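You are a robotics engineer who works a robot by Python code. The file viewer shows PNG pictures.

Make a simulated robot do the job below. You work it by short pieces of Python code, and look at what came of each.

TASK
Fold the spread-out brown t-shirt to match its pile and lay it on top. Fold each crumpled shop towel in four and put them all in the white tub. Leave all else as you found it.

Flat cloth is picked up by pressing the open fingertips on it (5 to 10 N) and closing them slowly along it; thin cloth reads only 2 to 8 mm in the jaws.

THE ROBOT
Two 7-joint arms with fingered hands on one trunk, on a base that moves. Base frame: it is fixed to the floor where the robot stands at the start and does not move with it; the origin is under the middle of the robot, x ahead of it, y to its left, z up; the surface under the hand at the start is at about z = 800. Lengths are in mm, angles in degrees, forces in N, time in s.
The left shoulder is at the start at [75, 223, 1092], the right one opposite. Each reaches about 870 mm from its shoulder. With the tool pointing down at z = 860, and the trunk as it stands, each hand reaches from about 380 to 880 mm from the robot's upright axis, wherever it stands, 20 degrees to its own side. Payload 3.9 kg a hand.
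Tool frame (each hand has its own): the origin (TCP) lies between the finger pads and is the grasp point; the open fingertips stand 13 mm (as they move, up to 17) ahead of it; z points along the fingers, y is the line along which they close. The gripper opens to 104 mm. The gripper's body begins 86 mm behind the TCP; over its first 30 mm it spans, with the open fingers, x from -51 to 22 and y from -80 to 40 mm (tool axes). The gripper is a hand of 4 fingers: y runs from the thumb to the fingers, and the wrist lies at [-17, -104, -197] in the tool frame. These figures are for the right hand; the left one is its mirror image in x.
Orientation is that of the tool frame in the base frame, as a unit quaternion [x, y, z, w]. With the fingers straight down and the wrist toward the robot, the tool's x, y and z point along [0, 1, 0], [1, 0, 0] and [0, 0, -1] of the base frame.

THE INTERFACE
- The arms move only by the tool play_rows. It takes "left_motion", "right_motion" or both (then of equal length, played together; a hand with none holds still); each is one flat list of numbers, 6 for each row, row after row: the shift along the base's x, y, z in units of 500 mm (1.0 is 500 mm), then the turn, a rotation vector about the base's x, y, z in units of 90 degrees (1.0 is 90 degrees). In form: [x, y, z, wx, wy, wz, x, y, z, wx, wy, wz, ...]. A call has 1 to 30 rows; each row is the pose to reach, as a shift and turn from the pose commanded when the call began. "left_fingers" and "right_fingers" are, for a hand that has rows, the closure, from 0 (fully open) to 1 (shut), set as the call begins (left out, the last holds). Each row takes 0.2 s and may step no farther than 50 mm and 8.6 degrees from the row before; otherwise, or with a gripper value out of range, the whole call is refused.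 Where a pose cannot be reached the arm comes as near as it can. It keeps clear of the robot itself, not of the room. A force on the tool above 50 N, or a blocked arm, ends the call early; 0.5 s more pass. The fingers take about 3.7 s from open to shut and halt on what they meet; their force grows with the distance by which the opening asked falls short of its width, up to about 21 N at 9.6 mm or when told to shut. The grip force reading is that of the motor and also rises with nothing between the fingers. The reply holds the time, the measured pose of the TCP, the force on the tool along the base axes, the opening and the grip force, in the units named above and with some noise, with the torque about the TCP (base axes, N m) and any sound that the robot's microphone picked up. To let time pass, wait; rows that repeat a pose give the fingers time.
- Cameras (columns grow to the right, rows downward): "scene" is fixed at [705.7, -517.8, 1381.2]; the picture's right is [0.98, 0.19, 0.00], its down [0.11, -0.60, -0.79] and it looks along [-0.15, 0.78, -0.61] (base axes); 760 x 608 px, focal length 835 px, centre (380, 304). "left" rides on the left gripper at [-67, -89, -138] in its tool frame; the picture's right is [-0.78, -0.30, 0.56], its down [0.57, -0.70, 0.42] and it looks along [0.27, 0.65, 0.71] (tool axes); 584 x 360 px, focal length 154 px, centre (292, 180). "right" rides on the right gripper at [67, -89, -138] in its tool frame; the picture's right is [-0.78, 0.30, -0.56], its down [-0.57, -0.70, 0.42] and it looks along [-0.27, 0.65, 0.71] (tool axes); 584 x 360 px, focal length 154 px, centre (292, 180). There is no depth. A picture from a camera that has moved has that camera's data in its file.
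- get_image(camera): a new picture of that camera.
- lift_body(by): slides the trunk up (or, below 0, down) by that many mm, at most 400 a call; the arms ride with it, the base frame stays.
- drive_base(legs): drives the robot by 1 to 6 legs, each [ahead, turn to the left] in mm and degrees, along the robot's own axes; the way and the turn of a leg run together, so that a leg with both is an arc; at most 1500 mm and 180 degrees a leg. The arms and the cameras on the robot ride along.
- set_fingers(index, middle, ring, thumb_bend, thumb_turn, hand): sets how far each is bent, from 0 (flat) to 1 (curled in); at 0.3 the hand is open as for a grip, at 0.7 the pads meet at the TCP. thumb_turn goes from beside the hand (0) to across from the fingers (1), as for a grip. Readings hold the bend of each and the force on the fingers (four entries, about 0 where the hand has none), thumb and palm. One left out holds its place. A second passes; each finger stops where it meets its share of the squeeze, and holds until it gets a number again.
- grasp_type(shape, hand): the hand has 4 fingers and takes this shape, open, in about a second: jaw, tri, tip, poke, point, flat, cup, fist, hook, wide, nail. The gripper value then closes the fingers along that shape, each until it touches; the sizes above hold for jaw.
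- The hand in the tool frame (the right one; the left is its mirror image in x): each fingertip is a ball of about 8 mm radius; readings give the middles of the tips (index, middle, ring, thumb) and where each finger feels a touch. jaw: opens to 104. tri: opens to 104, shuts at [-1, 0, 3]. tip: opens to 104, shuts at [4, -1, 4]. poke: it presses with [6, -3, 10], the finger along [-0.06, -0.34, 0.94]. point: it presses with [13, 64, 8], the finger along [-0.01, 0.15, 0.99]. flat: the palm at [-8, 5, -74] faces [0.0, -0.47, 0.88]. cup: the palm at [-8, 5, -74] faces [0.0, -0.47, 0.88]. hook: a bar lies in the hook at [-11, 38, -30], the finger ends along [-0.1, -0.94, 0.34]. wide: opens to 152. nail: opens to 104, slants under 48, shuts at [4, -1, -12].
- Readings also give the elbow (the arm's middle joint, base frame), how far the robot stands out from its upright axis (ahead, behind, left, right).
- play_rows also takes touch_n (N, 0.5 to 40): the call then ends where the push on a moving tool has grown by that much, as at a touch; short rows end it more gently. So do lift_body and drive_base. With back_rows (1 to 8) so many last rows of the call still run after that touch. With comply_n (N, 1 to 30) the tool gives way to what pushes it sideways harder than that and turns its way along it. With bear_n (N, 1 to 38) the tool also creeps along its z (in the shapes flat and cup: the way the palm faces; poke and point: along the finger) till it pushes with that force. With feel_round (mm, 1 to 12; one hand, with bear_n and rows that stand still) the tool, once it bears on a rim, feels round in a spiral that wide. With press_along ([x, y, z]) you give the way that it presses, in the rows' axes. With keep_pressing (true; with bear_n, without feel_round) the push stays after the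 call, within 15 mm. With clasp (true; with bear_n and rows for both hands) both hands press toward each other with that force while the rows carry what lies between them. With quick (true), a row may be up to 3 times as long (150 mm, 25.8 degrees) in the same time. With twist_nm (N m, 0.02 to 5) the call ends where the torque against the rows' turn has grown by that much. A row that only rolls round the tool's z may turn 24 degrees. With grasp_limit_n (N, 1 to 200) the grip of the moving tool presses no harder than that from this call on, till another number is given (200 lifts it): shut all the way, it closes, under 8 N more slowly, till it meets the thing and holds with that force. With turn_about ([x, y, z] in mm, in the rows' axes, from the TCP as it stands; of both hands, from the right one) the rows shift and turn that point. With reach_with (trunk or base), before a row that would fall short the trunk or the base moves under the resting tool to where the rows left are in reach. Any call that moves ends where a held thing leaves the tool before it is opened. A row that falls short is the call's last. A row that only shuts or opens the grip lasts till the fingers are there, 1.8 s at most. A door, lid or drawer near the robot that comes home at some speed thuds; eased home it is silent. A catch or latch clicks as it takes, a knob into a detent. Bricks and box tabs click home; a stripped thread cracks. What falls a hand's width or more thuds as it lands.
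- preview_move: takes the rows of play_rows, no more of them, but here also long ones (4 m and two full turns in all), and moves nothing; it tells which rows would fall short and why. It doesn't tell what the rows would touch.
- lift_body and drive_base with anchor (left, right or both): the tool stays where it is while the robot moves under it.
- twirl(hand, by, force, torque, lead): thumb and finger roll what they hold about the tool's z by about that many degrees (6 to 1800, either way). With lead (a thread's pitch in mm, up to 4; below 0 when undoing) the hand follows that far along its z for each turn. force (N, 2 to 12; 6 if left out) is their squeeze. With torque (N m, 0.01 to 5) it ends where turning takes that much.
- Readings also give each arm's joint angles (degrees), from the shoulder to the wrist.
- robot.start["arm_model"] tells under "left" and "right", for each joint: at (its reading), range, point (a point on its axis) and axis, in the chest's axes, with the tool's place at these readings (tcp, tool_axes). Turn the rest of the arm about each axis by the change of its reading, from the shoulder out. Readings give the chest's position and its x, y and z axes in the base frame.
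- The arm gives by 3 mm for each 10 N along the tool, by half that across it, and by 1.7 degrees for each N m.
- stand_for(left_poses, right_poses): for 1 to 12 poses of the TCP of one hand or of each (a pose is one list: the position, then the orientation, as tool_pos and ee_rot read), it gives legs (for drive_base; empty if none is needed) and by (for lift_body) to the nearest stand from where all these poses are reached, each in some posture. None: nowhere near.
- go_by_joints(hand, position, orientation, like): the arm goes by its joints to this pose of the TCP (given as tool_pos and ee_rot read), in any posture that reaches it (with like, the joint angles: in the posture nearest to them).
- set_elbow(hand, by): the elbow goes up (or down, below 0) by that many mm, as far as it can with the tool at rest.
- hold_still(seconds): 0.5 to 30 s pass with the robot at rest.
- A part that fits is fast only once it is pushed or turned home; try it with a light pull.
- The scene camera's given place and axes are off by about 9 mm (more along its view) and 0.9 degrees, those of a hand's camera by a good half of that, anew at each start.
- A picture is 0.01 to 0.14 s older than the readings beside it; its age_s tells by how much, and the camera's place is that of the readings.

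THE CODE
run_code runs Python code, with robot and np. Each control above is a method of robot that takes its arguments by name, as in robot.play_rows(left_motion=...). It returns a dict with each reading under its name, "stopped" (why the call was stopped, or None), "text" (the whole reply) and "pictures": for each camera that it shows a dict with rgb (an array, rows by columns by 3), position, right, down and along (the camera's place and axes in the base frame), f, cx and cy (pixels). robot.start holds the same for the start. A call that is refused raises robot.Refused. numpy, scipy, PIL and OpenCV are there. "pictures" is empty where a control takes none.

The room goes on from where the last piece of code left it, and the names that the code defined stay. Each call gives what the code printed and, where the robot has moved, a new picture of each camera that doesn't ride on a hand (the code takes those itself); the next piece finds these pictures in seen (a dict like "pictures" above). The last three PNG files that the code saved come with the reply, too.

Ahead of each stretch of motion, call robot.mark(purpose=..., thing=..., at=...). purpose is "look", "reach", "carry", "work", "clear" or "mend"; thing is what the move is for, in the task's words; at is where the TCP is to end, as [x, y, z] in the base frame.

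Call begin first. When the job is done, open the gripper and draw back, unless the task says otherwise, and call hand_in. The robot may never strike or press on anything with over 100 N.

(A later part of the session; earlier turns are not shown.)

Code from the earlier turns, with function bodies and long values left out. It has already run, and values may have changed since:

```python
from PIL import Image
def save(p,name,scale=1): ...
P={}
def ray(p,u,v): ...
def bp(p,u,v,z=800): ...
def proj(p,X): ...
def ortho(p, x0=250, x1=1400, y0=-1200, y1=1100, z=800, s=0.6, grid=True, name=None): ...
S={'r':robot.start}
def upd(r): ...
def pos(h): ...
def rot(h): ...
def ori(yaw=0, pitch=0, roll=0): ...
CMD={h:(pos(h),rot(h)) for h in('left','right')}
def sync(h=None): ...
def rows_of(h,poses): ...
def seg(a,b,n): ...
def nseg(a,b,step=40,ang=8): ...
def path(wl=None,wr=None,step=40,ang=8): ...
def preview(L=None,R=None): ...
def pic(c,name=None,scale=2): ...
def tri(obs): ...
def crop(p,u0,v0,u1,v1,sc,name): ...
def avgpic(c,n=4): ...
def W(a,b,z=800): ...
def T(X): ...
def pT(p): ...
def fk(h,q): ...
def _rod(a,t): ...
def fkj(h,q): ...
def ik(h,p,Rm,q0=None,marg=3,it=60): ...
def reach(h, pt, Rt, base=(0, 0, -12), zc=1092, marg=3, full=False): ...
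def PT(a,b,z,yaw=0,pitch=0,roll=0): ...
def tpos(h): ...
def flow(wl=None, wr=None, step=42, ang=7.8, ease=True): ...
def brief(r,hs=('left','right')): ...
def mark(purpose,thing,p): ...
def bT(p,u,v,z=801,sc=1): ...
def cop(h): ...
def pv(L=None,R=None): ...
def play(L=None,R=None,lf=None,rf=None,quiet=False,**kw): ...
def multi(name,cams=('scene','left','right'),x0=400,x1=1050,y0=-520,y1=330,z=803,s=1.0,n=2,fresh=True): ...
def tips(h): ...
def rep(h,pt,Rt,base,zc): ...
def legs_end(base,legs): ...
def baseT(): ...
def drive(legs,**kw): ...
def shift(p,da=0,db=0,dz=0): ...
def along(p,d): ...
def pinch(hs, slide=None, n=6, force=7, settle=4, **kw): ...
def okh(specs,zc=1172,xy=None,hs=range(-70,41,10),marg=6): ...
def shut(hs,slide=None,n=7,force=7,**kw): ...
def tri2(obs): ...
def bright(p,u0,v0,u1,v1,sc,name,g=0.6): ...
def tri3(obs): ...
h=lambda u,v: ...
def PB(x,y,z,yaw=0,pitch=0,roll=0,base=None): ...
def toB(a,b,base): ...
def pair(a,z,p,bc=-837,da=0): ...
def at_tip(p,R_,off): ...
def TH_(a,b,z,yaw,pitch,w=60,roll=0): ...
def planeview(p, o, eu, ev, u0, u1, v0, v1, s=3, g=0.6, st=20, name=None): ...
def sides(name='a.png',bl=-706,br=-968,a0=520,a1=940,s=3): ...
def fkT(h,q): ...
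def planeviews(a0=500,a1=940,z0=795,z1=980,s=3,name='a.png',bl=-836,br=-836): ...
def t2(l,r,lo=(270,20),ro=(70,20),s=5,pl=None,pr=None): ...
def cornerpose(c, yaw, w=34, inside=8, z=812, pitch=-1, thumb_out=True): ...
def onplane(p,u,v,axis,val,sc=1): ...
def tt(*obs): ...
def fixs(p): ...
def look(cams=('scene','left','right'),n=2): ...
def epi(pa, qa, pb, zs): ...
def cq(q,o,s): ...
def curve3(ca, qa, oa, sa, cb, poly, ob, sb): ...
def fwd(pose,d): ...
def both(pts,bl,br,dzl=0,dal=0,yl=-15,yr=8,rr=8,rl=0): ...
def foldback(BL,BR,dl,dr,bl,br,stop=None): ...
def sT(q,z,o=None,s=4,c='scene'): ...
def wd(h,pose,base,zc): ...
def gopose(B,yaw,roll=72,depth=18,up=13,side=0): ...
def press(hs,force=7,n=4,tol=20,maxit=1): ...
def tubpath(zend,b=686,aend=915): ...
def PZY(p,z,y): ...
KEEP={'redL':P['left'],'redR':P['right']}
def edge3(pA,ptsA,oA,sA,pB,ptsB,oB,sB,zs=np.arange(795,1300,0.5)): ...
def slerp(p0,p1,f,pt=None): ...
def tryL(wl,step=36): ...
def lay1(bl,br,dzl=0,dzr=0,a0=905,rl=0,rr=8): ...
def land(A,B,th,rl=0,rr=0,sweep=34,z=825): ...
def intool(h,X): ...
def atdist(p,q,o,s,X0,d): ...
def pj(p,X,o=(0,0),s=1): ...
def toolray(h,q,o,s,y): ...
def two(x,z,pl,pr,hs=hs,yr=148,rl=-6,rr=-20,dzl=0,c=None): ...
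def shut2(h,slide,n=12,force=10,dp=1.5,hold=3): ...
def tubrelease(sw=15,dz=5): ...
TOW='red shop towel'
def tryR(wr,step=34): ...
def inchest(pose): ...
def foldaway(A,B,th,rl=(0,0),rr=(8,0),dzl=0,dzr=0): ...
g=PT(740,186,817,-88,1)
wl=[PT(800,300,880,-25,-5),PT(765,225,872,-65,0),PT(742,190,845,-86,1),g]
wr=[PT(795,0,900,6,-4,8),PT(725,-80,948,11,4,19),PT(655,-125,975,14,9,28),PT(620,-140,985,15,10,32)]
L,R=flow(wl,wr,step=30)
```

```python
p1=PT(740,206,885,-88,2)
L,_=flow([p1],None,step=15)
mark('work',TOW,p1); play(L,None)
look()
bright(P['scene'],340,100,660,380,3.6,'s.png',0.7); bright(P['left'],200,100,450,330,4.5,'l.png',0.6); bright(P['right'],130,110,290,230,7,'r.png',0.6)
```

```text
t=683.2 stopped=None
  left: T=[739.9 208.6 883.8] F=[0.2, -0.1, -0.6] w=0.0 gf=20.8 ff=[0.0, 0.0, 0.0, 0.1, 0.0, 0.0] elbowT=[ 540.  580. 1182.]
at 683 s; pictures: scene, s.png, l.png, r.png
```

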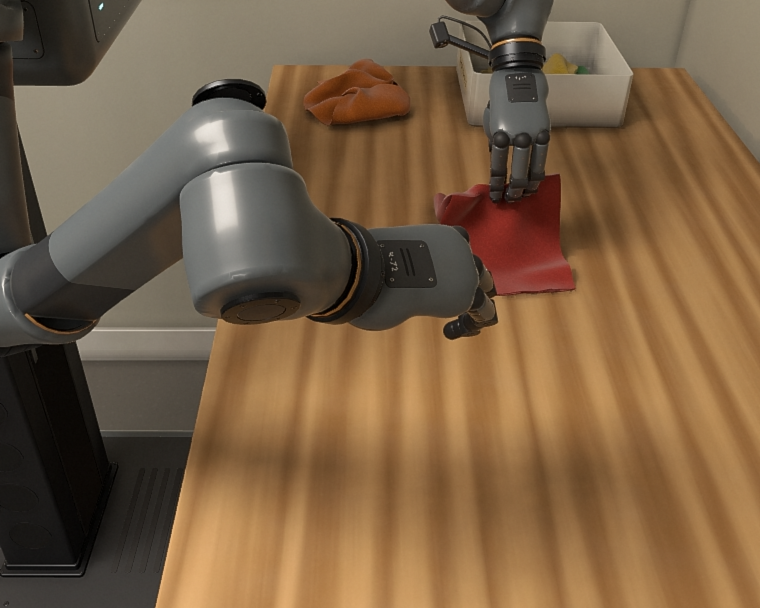

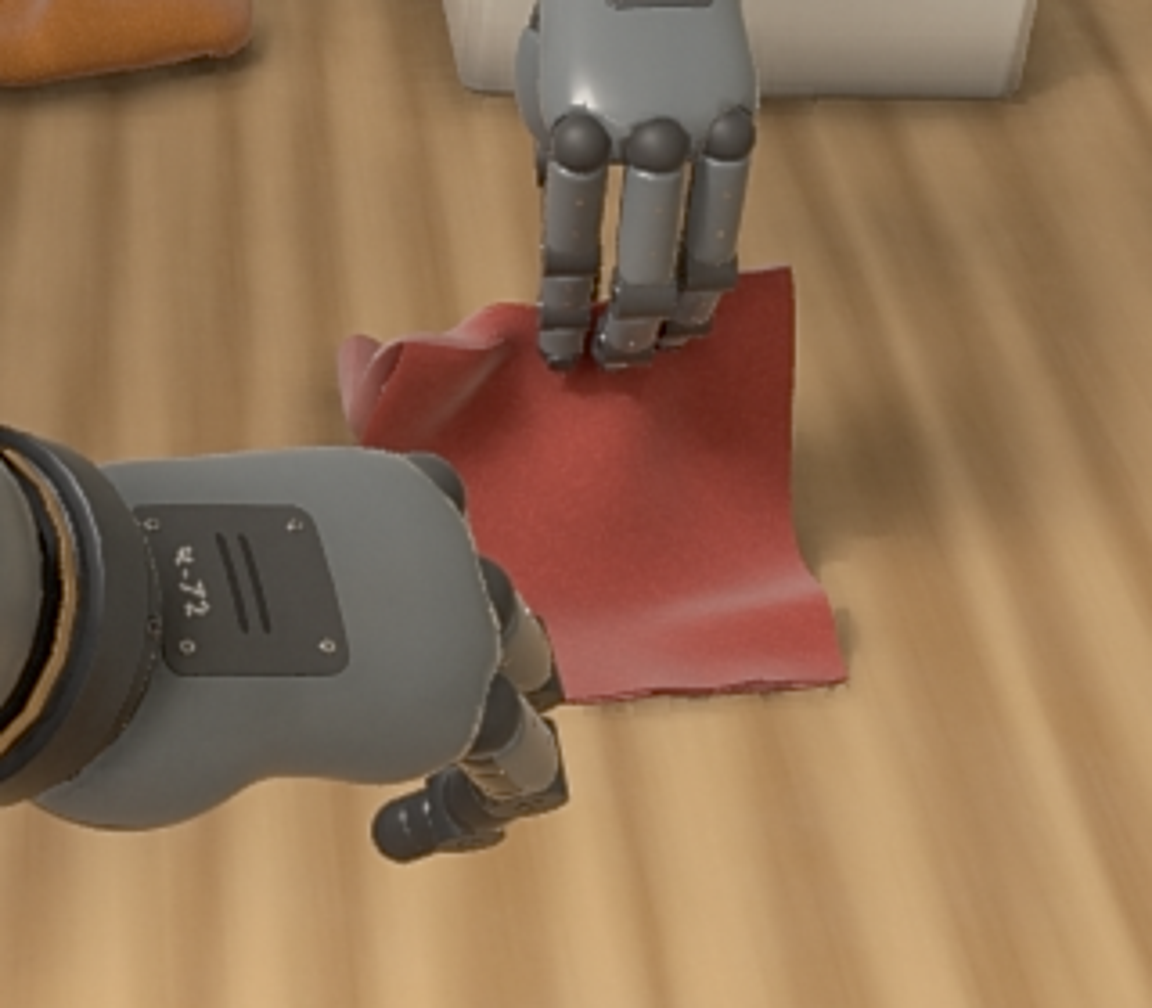

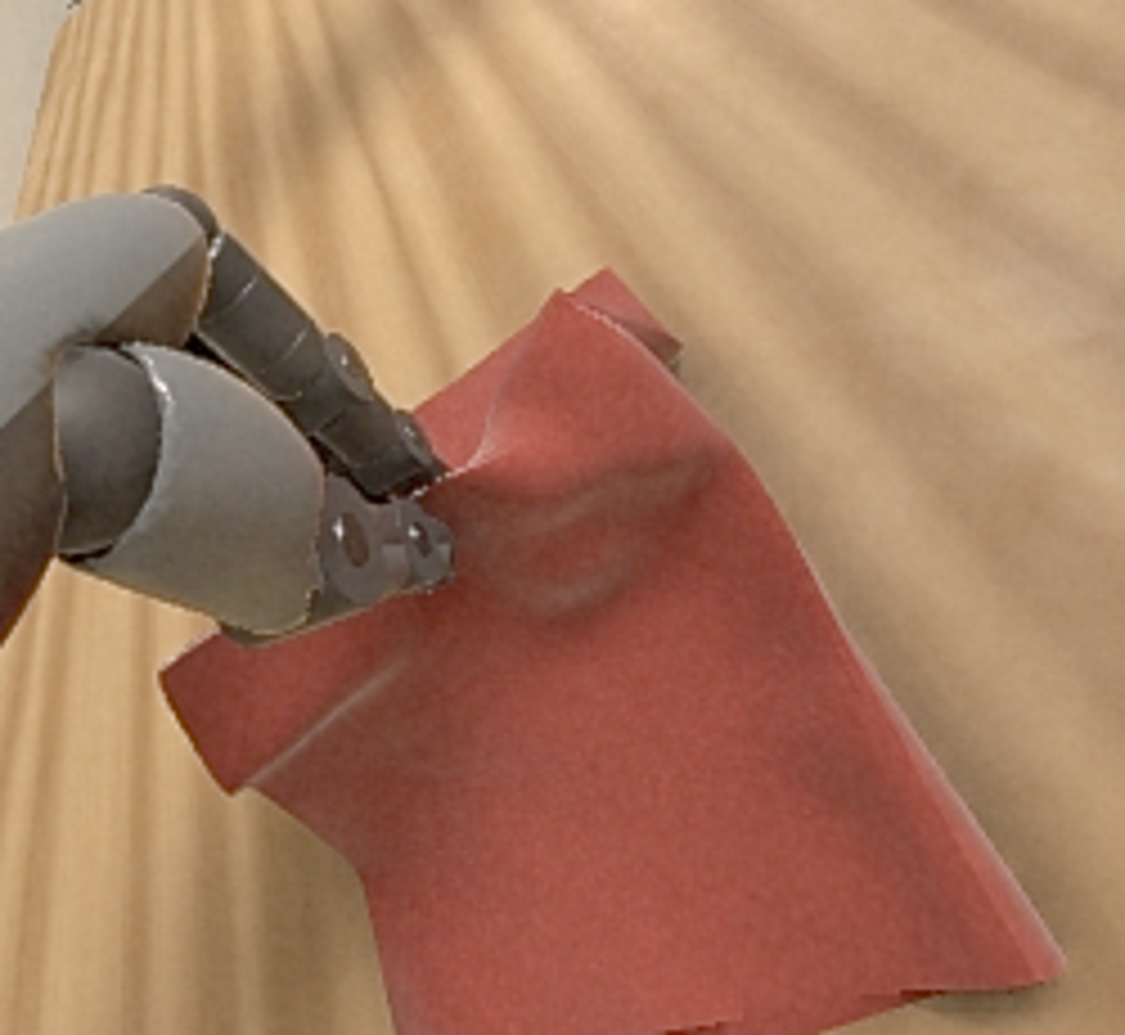

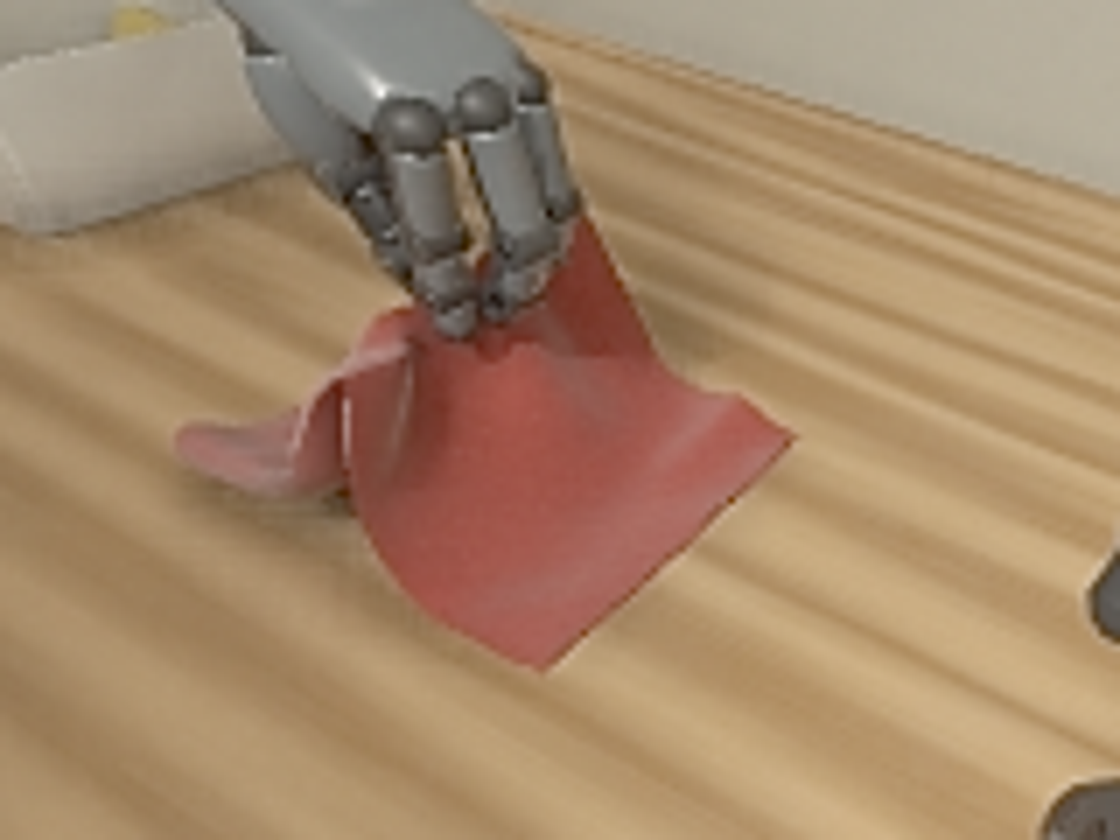

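```python
wl=[PT(740,208,945,-88,2),PT(741,214,1000,-84,2),PT(745,260,1035,-60,3)]
L,_=flow(wl,None,step=22)
if pv(L,None):
    mark('work',TOW,L[-1]); play(L+[L[-1]],None)
look()
bright(P['scene'],380,0,660,260,3.6,'s.png',0.7); bright(P['left'],200,100,450,330,4.5,'l.png',0.6); bright(P['right'],130,50,290,190,7,'r.png',0.6)
```

```text
every row is in reach
t=685.9 stopped=None
  left: T=[ 744.4  259.9 1034.2] F=[0.6, -0.1, -0.6] w=0.0 gf=21.2 ff=[0.0, 0.0, 0.1, 0.0, 0.0, 0.0] elbowT=[ 494.  649. 1271.]
at 687 s; pictures: scene, s.png, l.png, r.png
```

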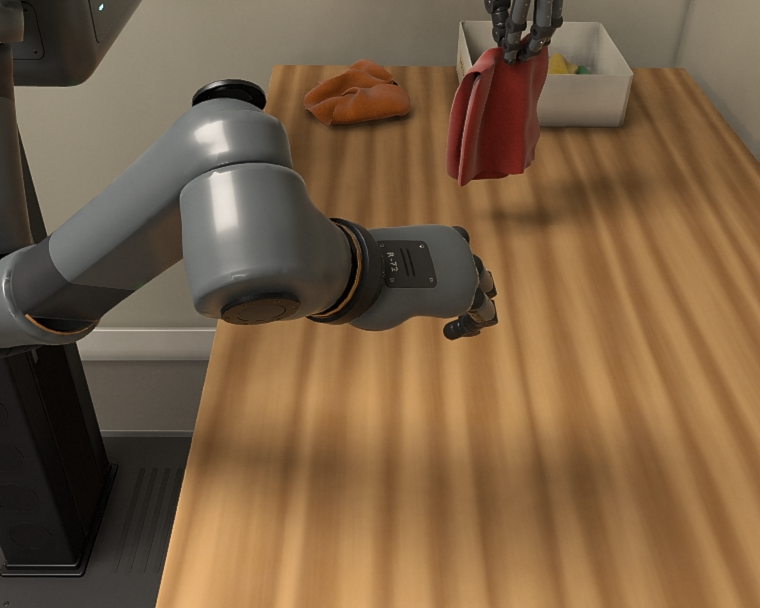

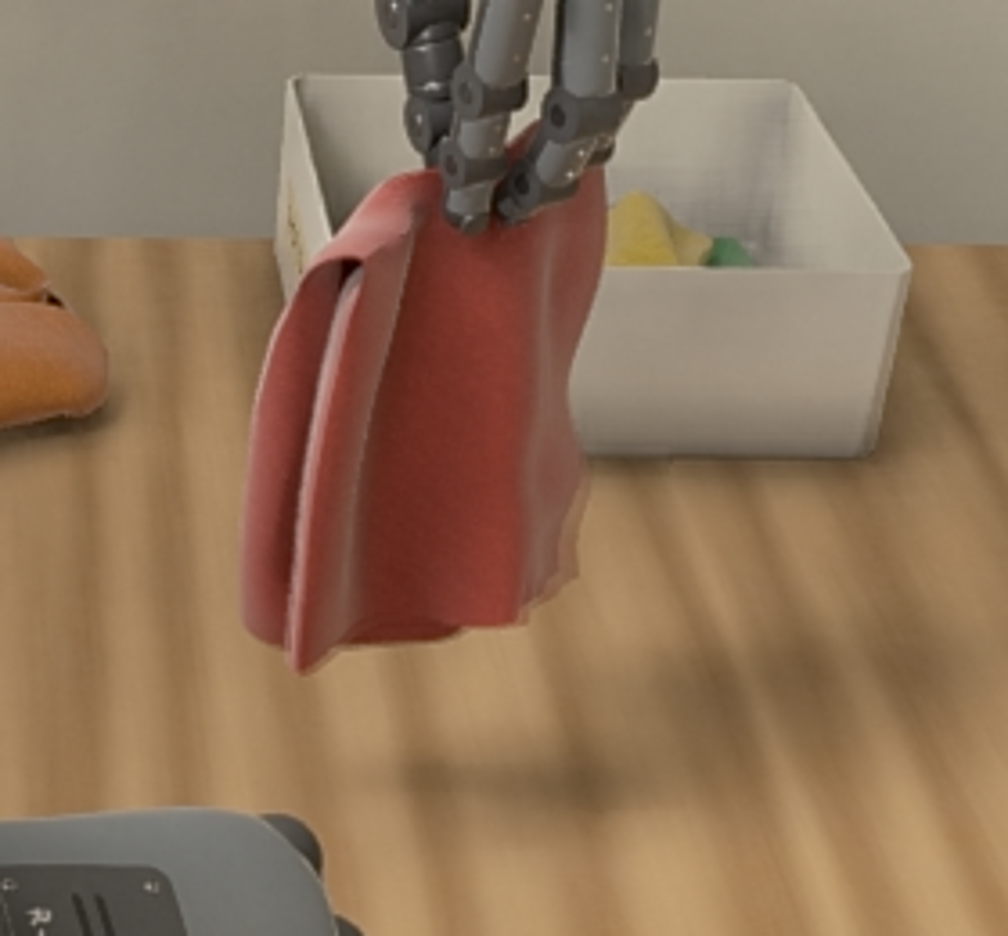

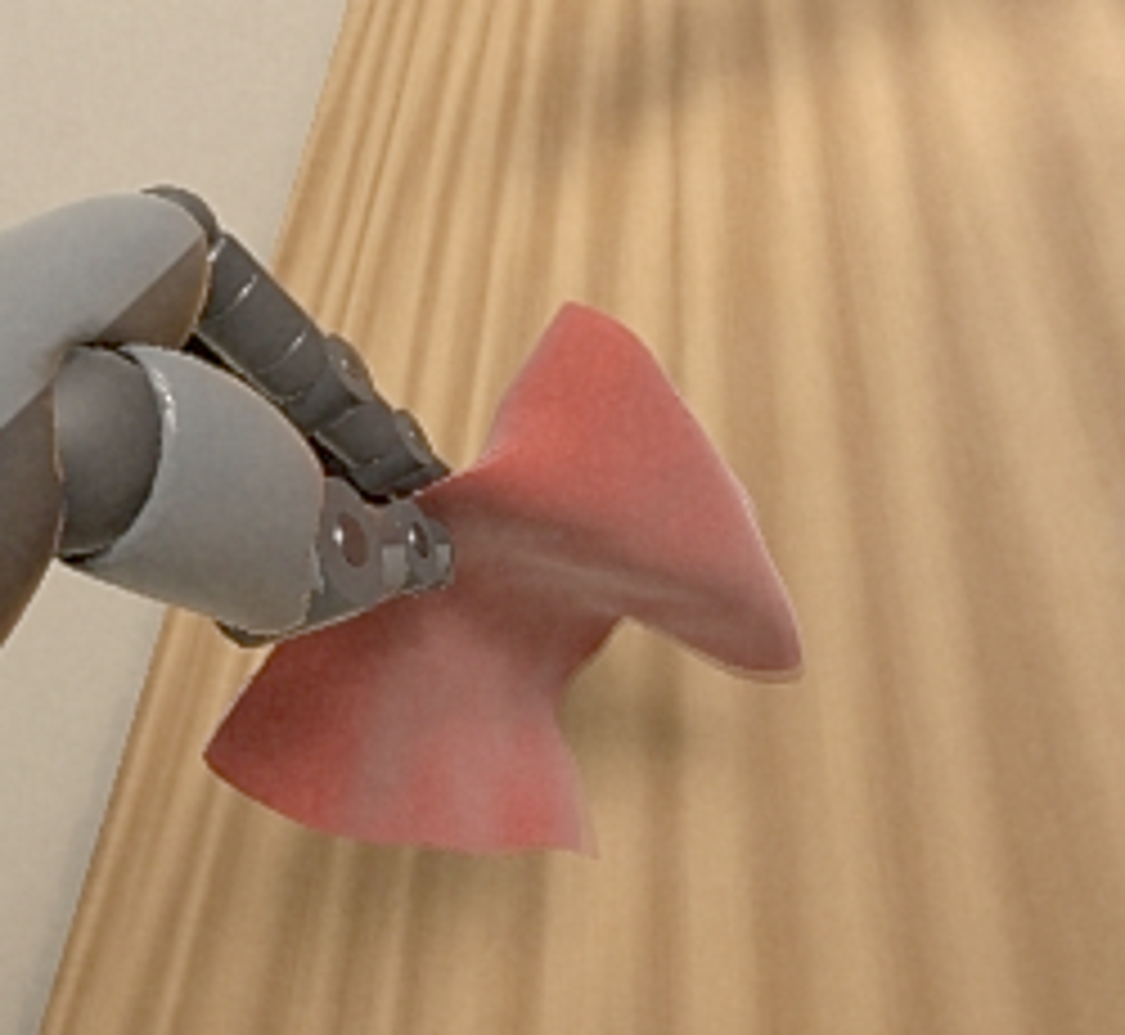

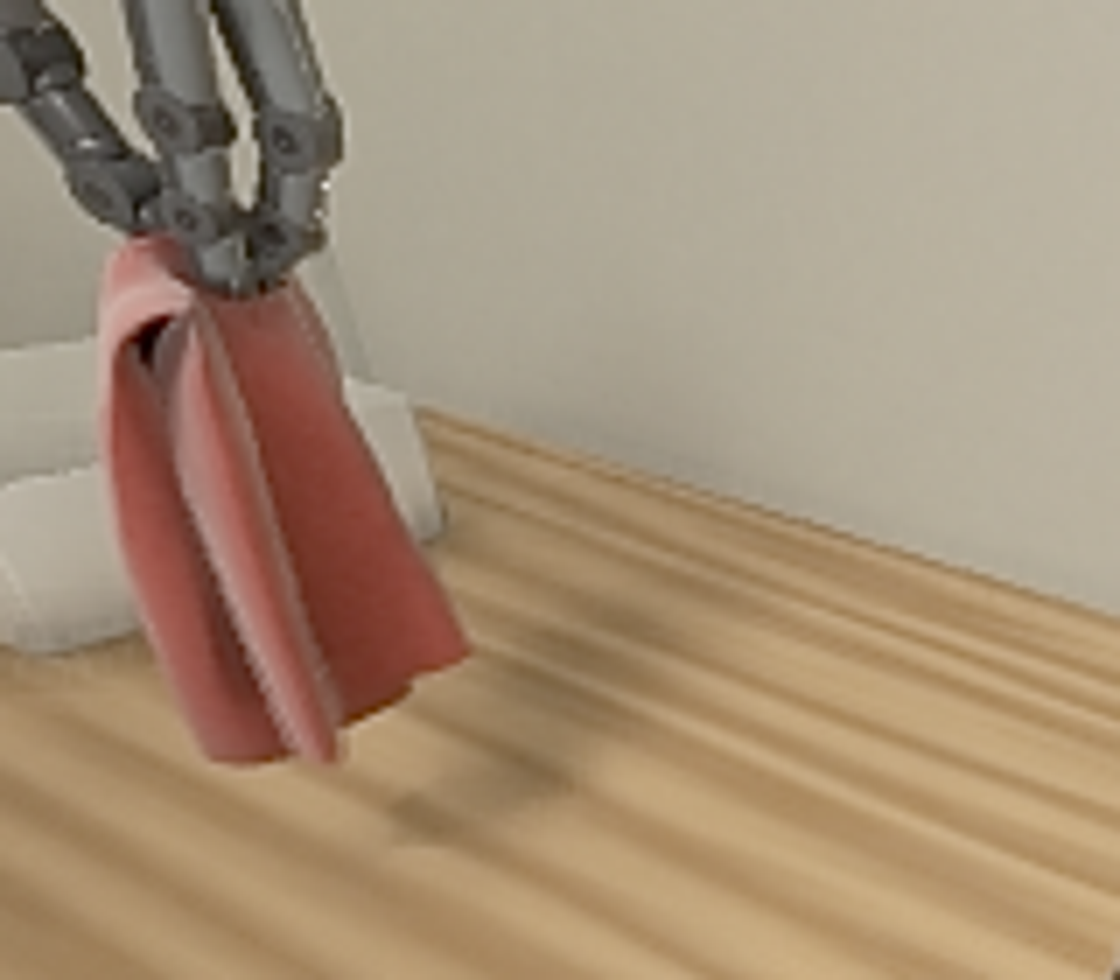

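```python
wl=[PT(715,520,1042,-15,8),PT(705,676,1022,0,8)]
L,_=flow(wl,None,step=32)
if pv(L,None):
    mark('carry',TOW,L[-1]); play(L+[L[-1]],None)
look(); KEEP['o_a']=P['left']; KEEP['o_s']=P['scene']
bright(P['scene'],280,0,660,200,3,'s.png',0.7); save(P['left'],'l.png',2)
```

```text
every row is in reach
t=692.0 stopped=None
  left: T=[ 704.2  676.4 1020.8] F=[0.2, -0.5, -0.2] w=0.0 gf=20.9 ff=[0.0, 0.0, 0.0, 0.1, 0.0, 0.0] elbowT=[ 251.  716. 1341.]
at 693 s; pictures: scene, s.png, l.png
```

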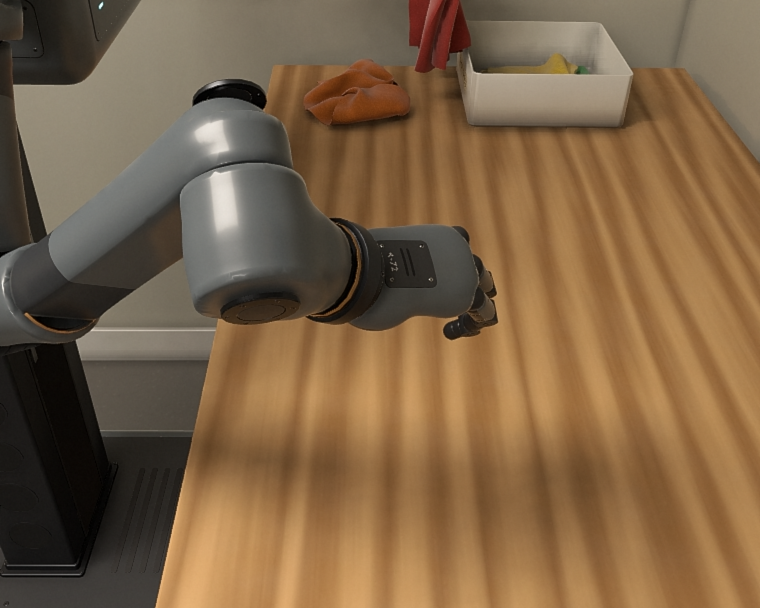

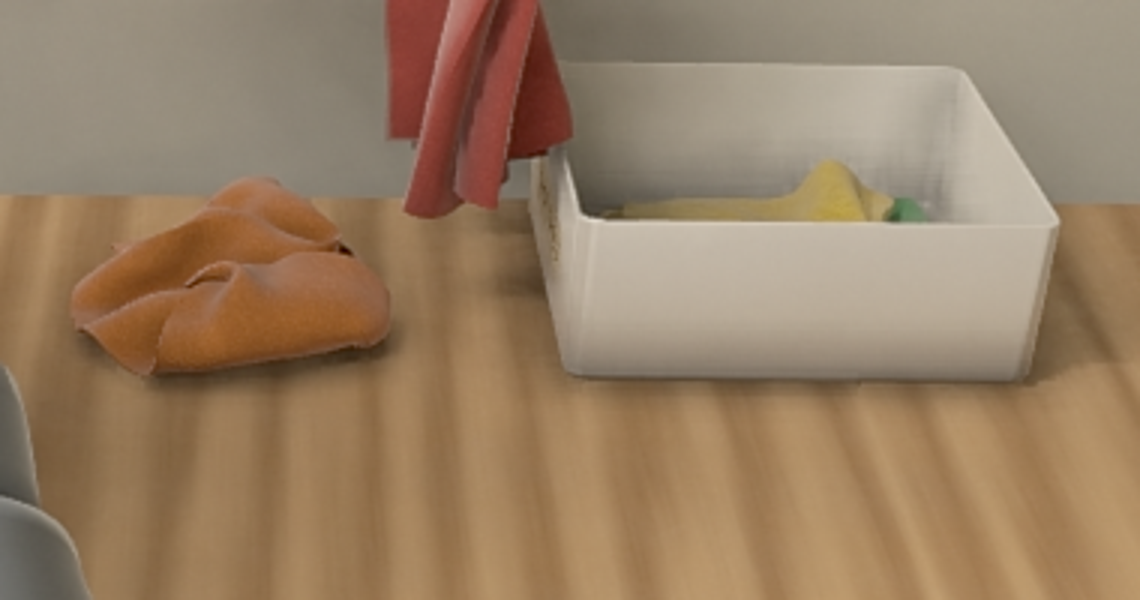

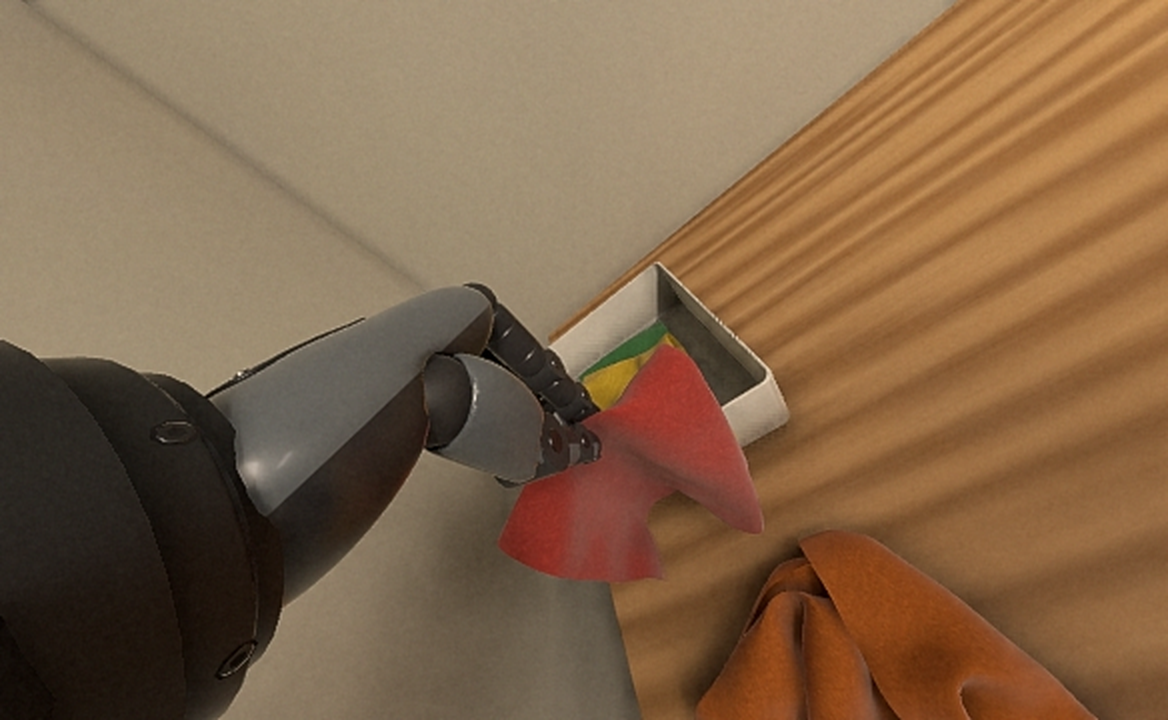

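```python
L,_=flow(tubpath(846,b=680,aend=912),None,step=24)
if pv(L,None):
    mark('carry',TOW,L[-1]); play(L,None)
look()
bright(P['scene'],400,0,680,160,4,'s.png',0.7); bright(P['left'],150,100,584,360,2.7,'l.png',0.7)
```

```text
every row is in reach
t=696.4 stopped=None
  left: T=[911.7 680.4 855. ] F=[0.1, -0.5, -0.3] w=0.0 gf=21.0 ff=[0.1, 0.1, 0.1, 0.0, 0.0, 0.1] elbowT=[ 497.  647. 1226.]
at 696 s; pictures: scene, s.png, l.png
```

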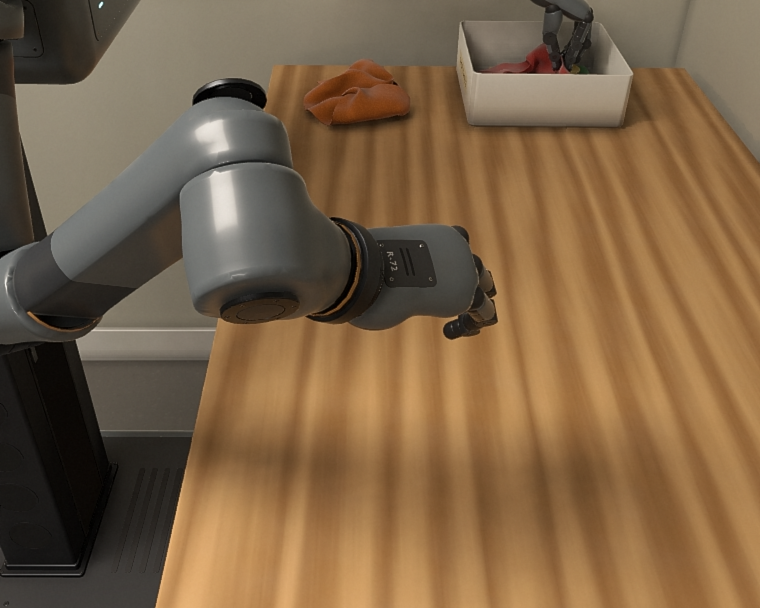

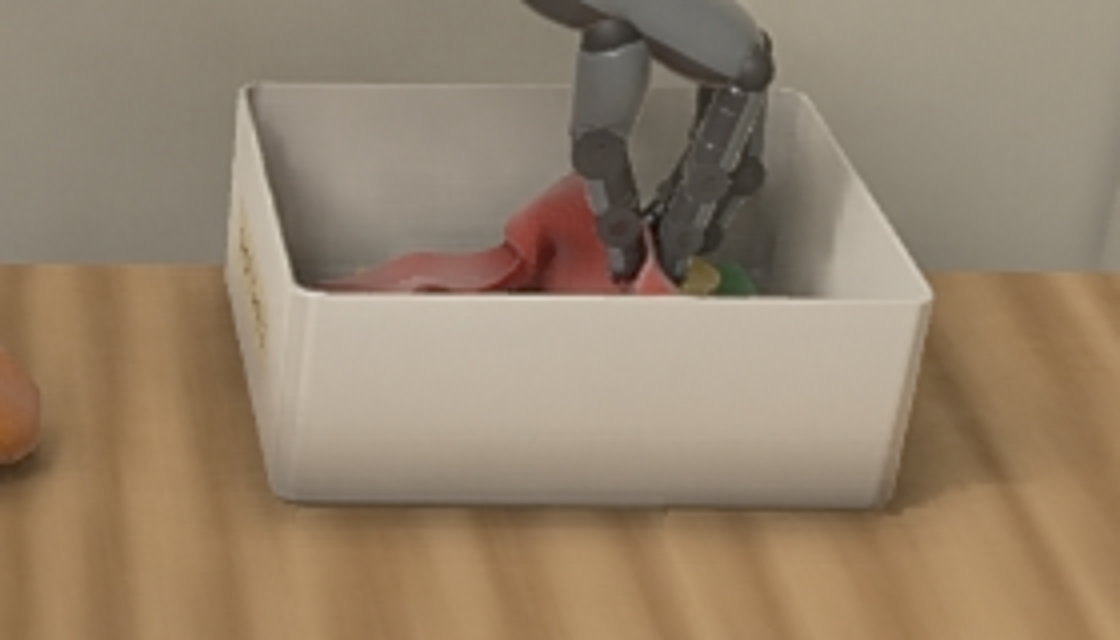

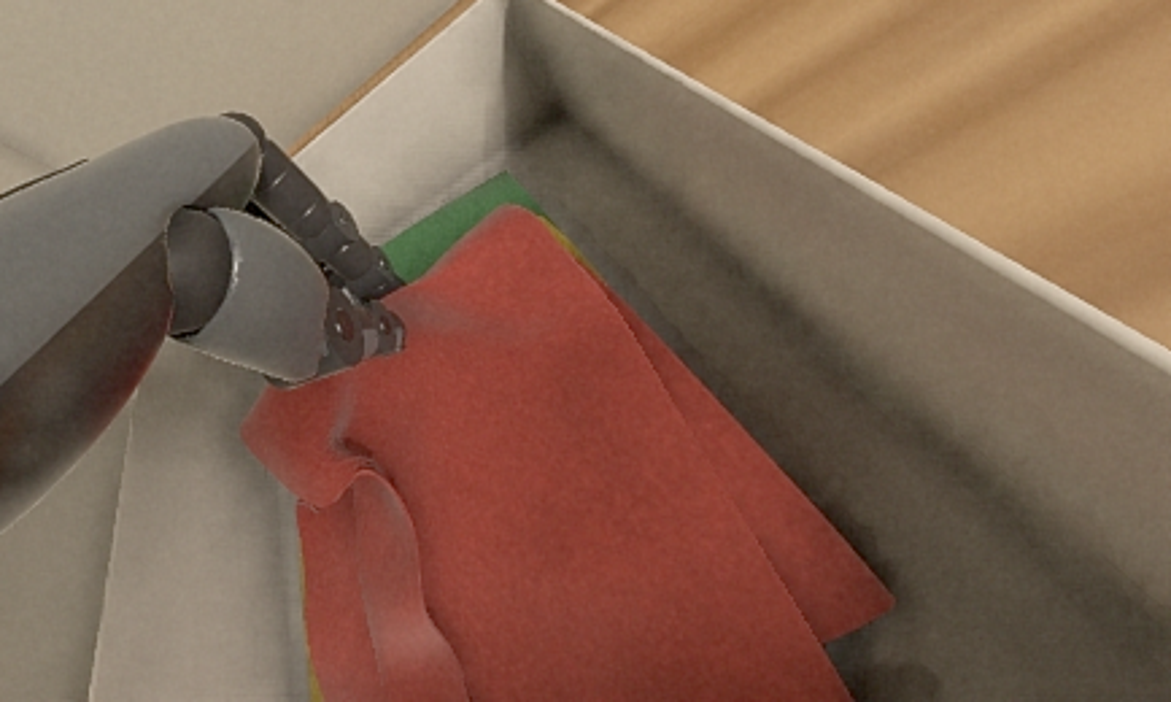

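```python
so=(150,100)
for q,z in [((893,603),815),((825,642),820),((855,700),825),((610,290),825),((520,207),835),((243,430),862),((300,500),835),((320,700),826),((380,700),830),((465,700),828),((365,475),845),((415,560),835)]: print(q,sT(q,z,so,2.7,'left'))
im=ortho(pT(P['left']),x0=720,x1=1010,y0=540,y1=810,z=826,s=3); Image.fromarray((255*(im/255.)**0.7).astype(np.uint8)).save('o.png')
bright(P['left'],220,230,380,360,7,'l.png',0.6)
```

```text
(893, 603) [789. 599. 815.]
(825, 642) [787. 616. 820.]
(855, 700) [780. 618. 825.]
(610, 290) [879. 605. 825.]
(520, 207) [925. 613. 835.]
(243, 430) [890. 757. 862.]
(300, 500) [863. 755. 835.]
(320, 700) [806. 764. 826.]
(380, 700) [802. 736. 830.]
(465, 700) [796. 707. 828.]
(365, 475) [857. 713. 845.]
(415, 560) [830. 708. 835.]
at 696 s; pictures: o.png, l.png
```

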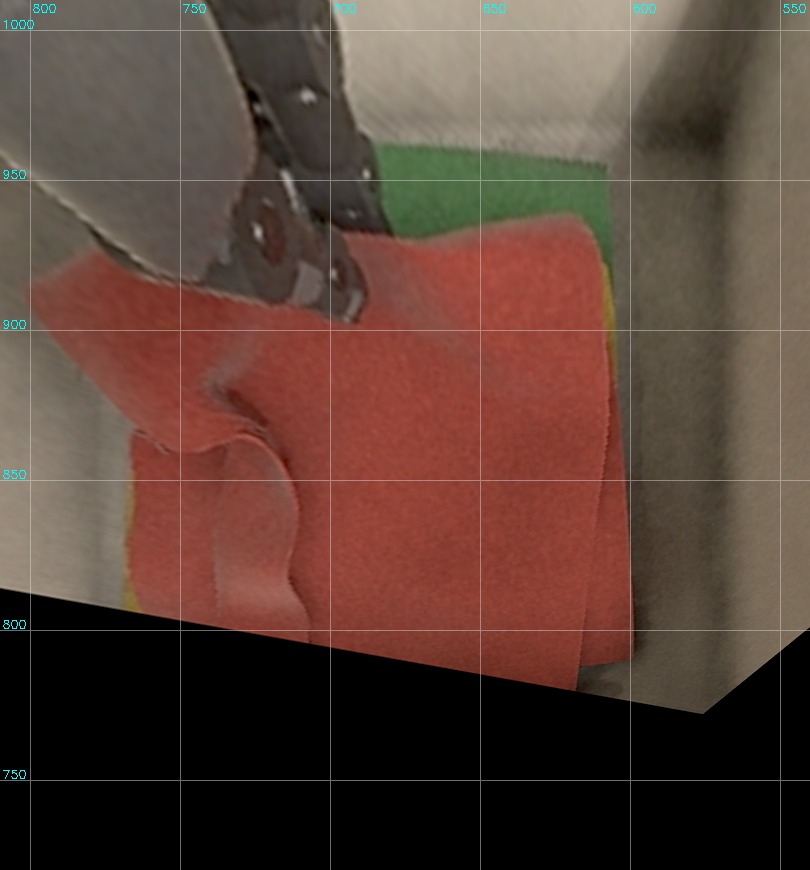

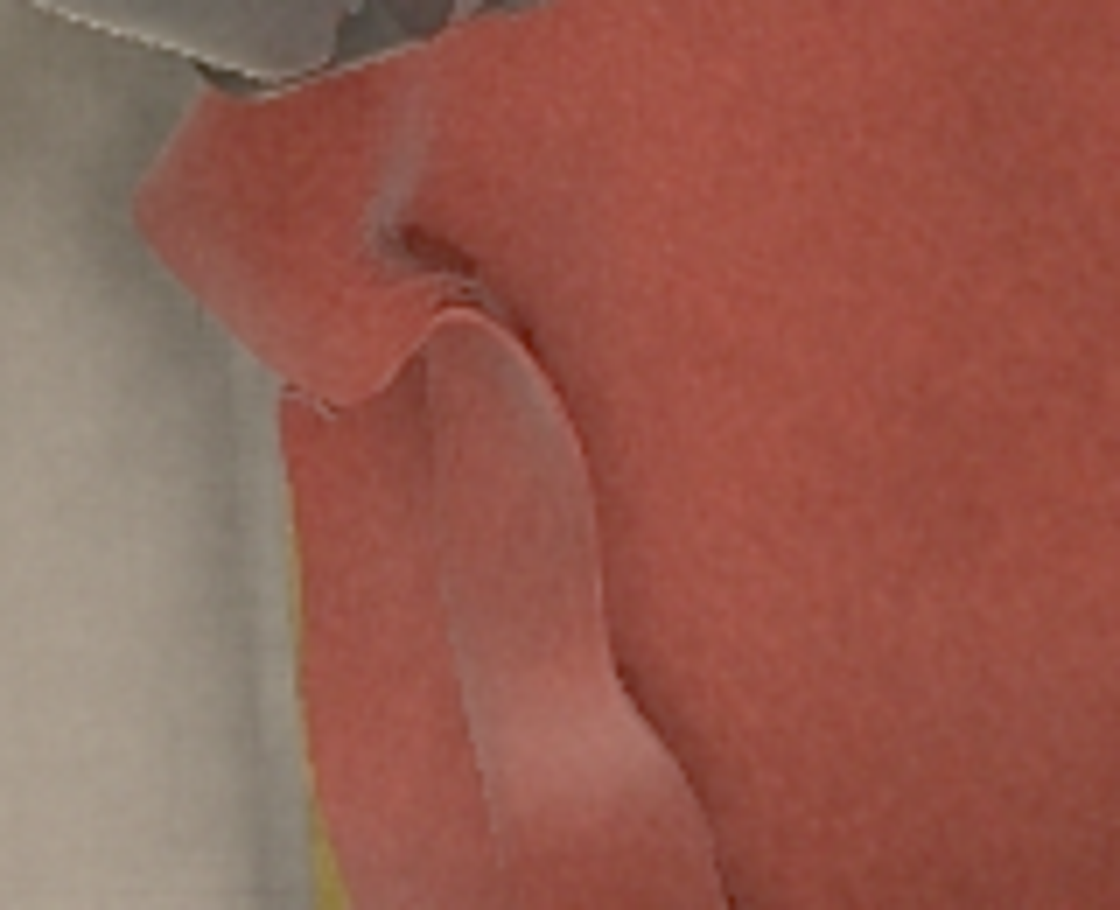

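```python
p0=CMD['left']; a,b,z=T(p0[0]); sw=14; dz=8
L=[PT(a,b,z-dz*0.7,0,3),PT(a,b,z-dz,0,3),PT(a+1,b,z-dz,0,3)]+[PT(a+sw*0.35,b,z-dz+1,0,3),PT(a+sw*0.7,b,z-3,0,3),PT(a+sw,b,z+8,0,3),PT(a+sw+4,b,z+28,0,4),PT(a+sw+2,b,z+52,0,4),PT(a-3,b,z+72,0,2),PT(a-32,b,z+80,0,-2)]
mark('clear',TOW,L[-1])
if pv(L,None): play(L,None,lf=0.78)
look()
bright(P['scene'],400,0,680,160,4,'s.png',0.7); bright(P['left'],150,100,584,360,2.7,'l.png',0.7)
im=ortho(pT(P['left']),x0=720,x1=1010,y0=540,y1=810,z=828,s=3); Image.fromarray((255*(im/255.)**0.7).astype(np.uint8)).save('o.png')
```

```text
every row is in reach
t=699.0 stopped=None
  left: T=[879.3 680.2 935.4] F=[0.2, -0.3, 0.0] w=23.6 gf=0.0 ff=[0.1, 0.0, 0.0, 0.1, 0.1, 0.0] elbowT=[ 461.  675. 1283.]
at 699 s; pictures: scene, s.png, l.png, o.png
```

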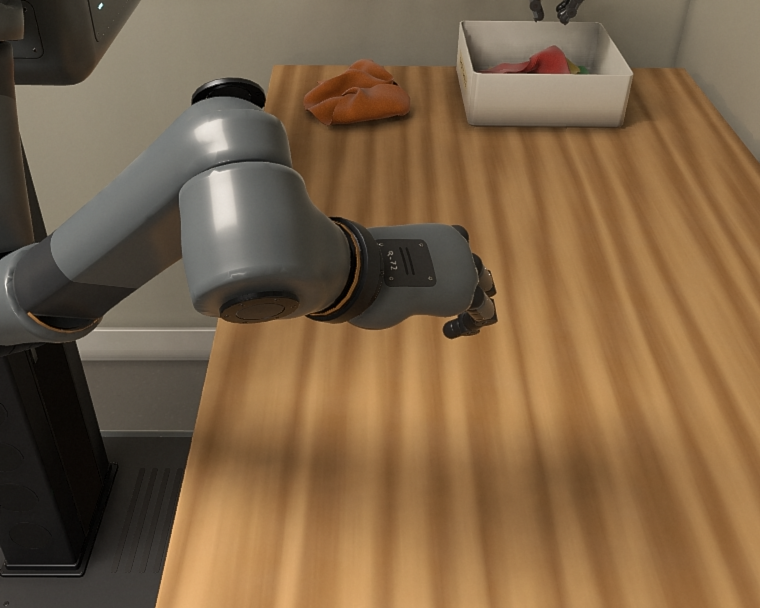

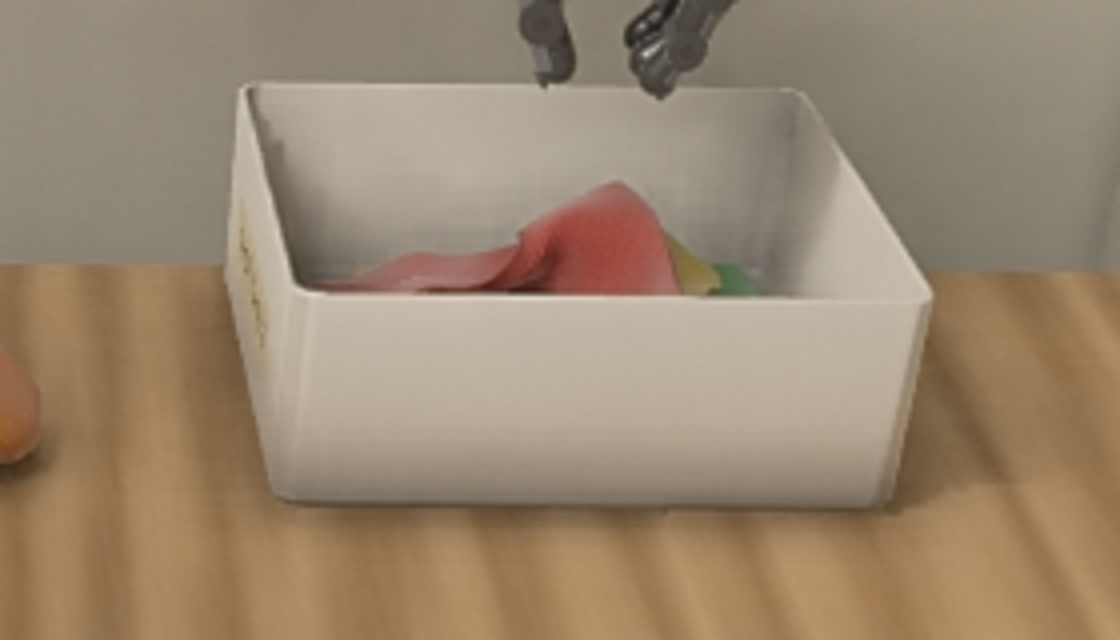

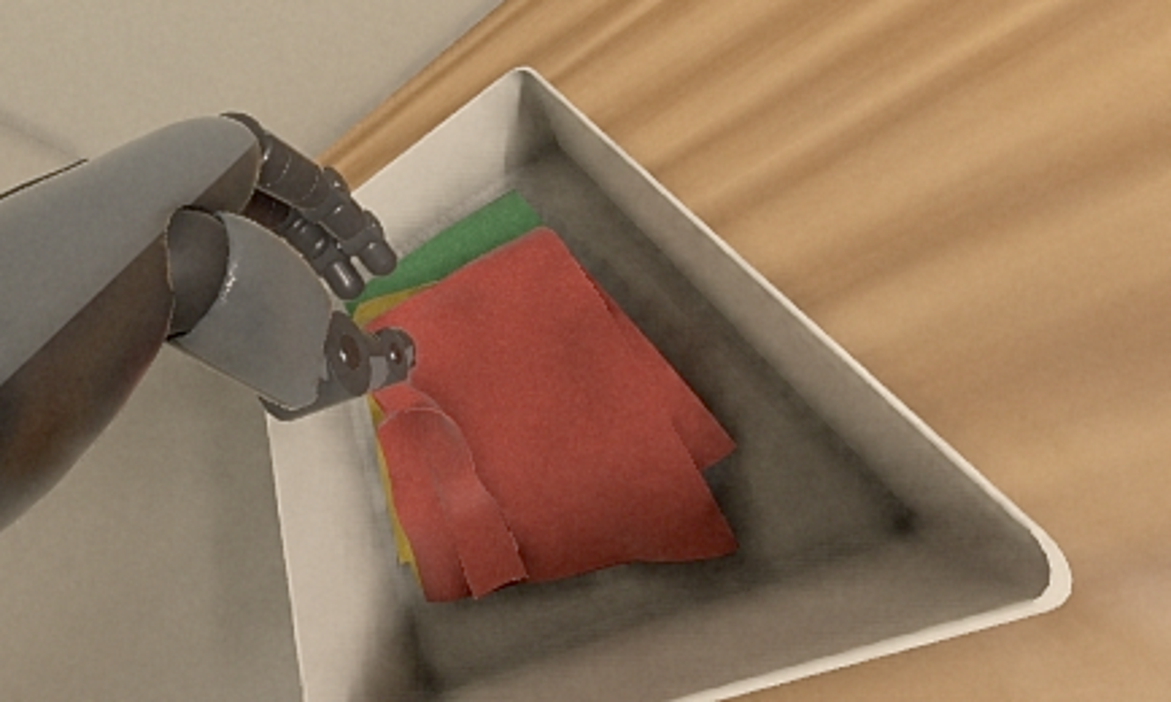

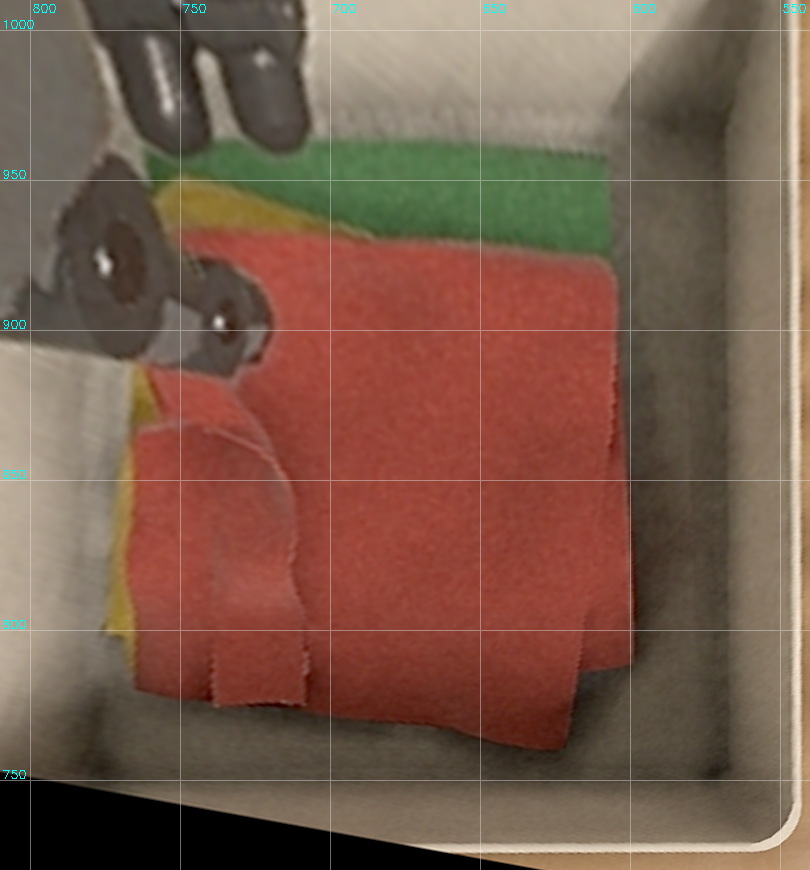

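```python
look(n=3); KEEP['t1']=P['left']
bright(P['scene'],470,35,590,80,9,'s.png',0.7); bright(P['left'],270,200,380,330,8,'l.png',0.6)
for X in [(810,710,835),(810,738,835),(780,710,830),(850,712,840)]: print(X,pj(P['scene'],X,(470,35),9),pj(P['left'],X,(270,200),8))
```

```text
(810, 710, 835) [305. 268.] [479. 667.]
(810, 738, 835) [286. 212.] [347. 729.]
(780, 710, 830) [144. 295.] [577. 876.]
(850, 712, 840) [518. 237.] [363. 435.]
at 699 s; pictures: s.png, l.png
```

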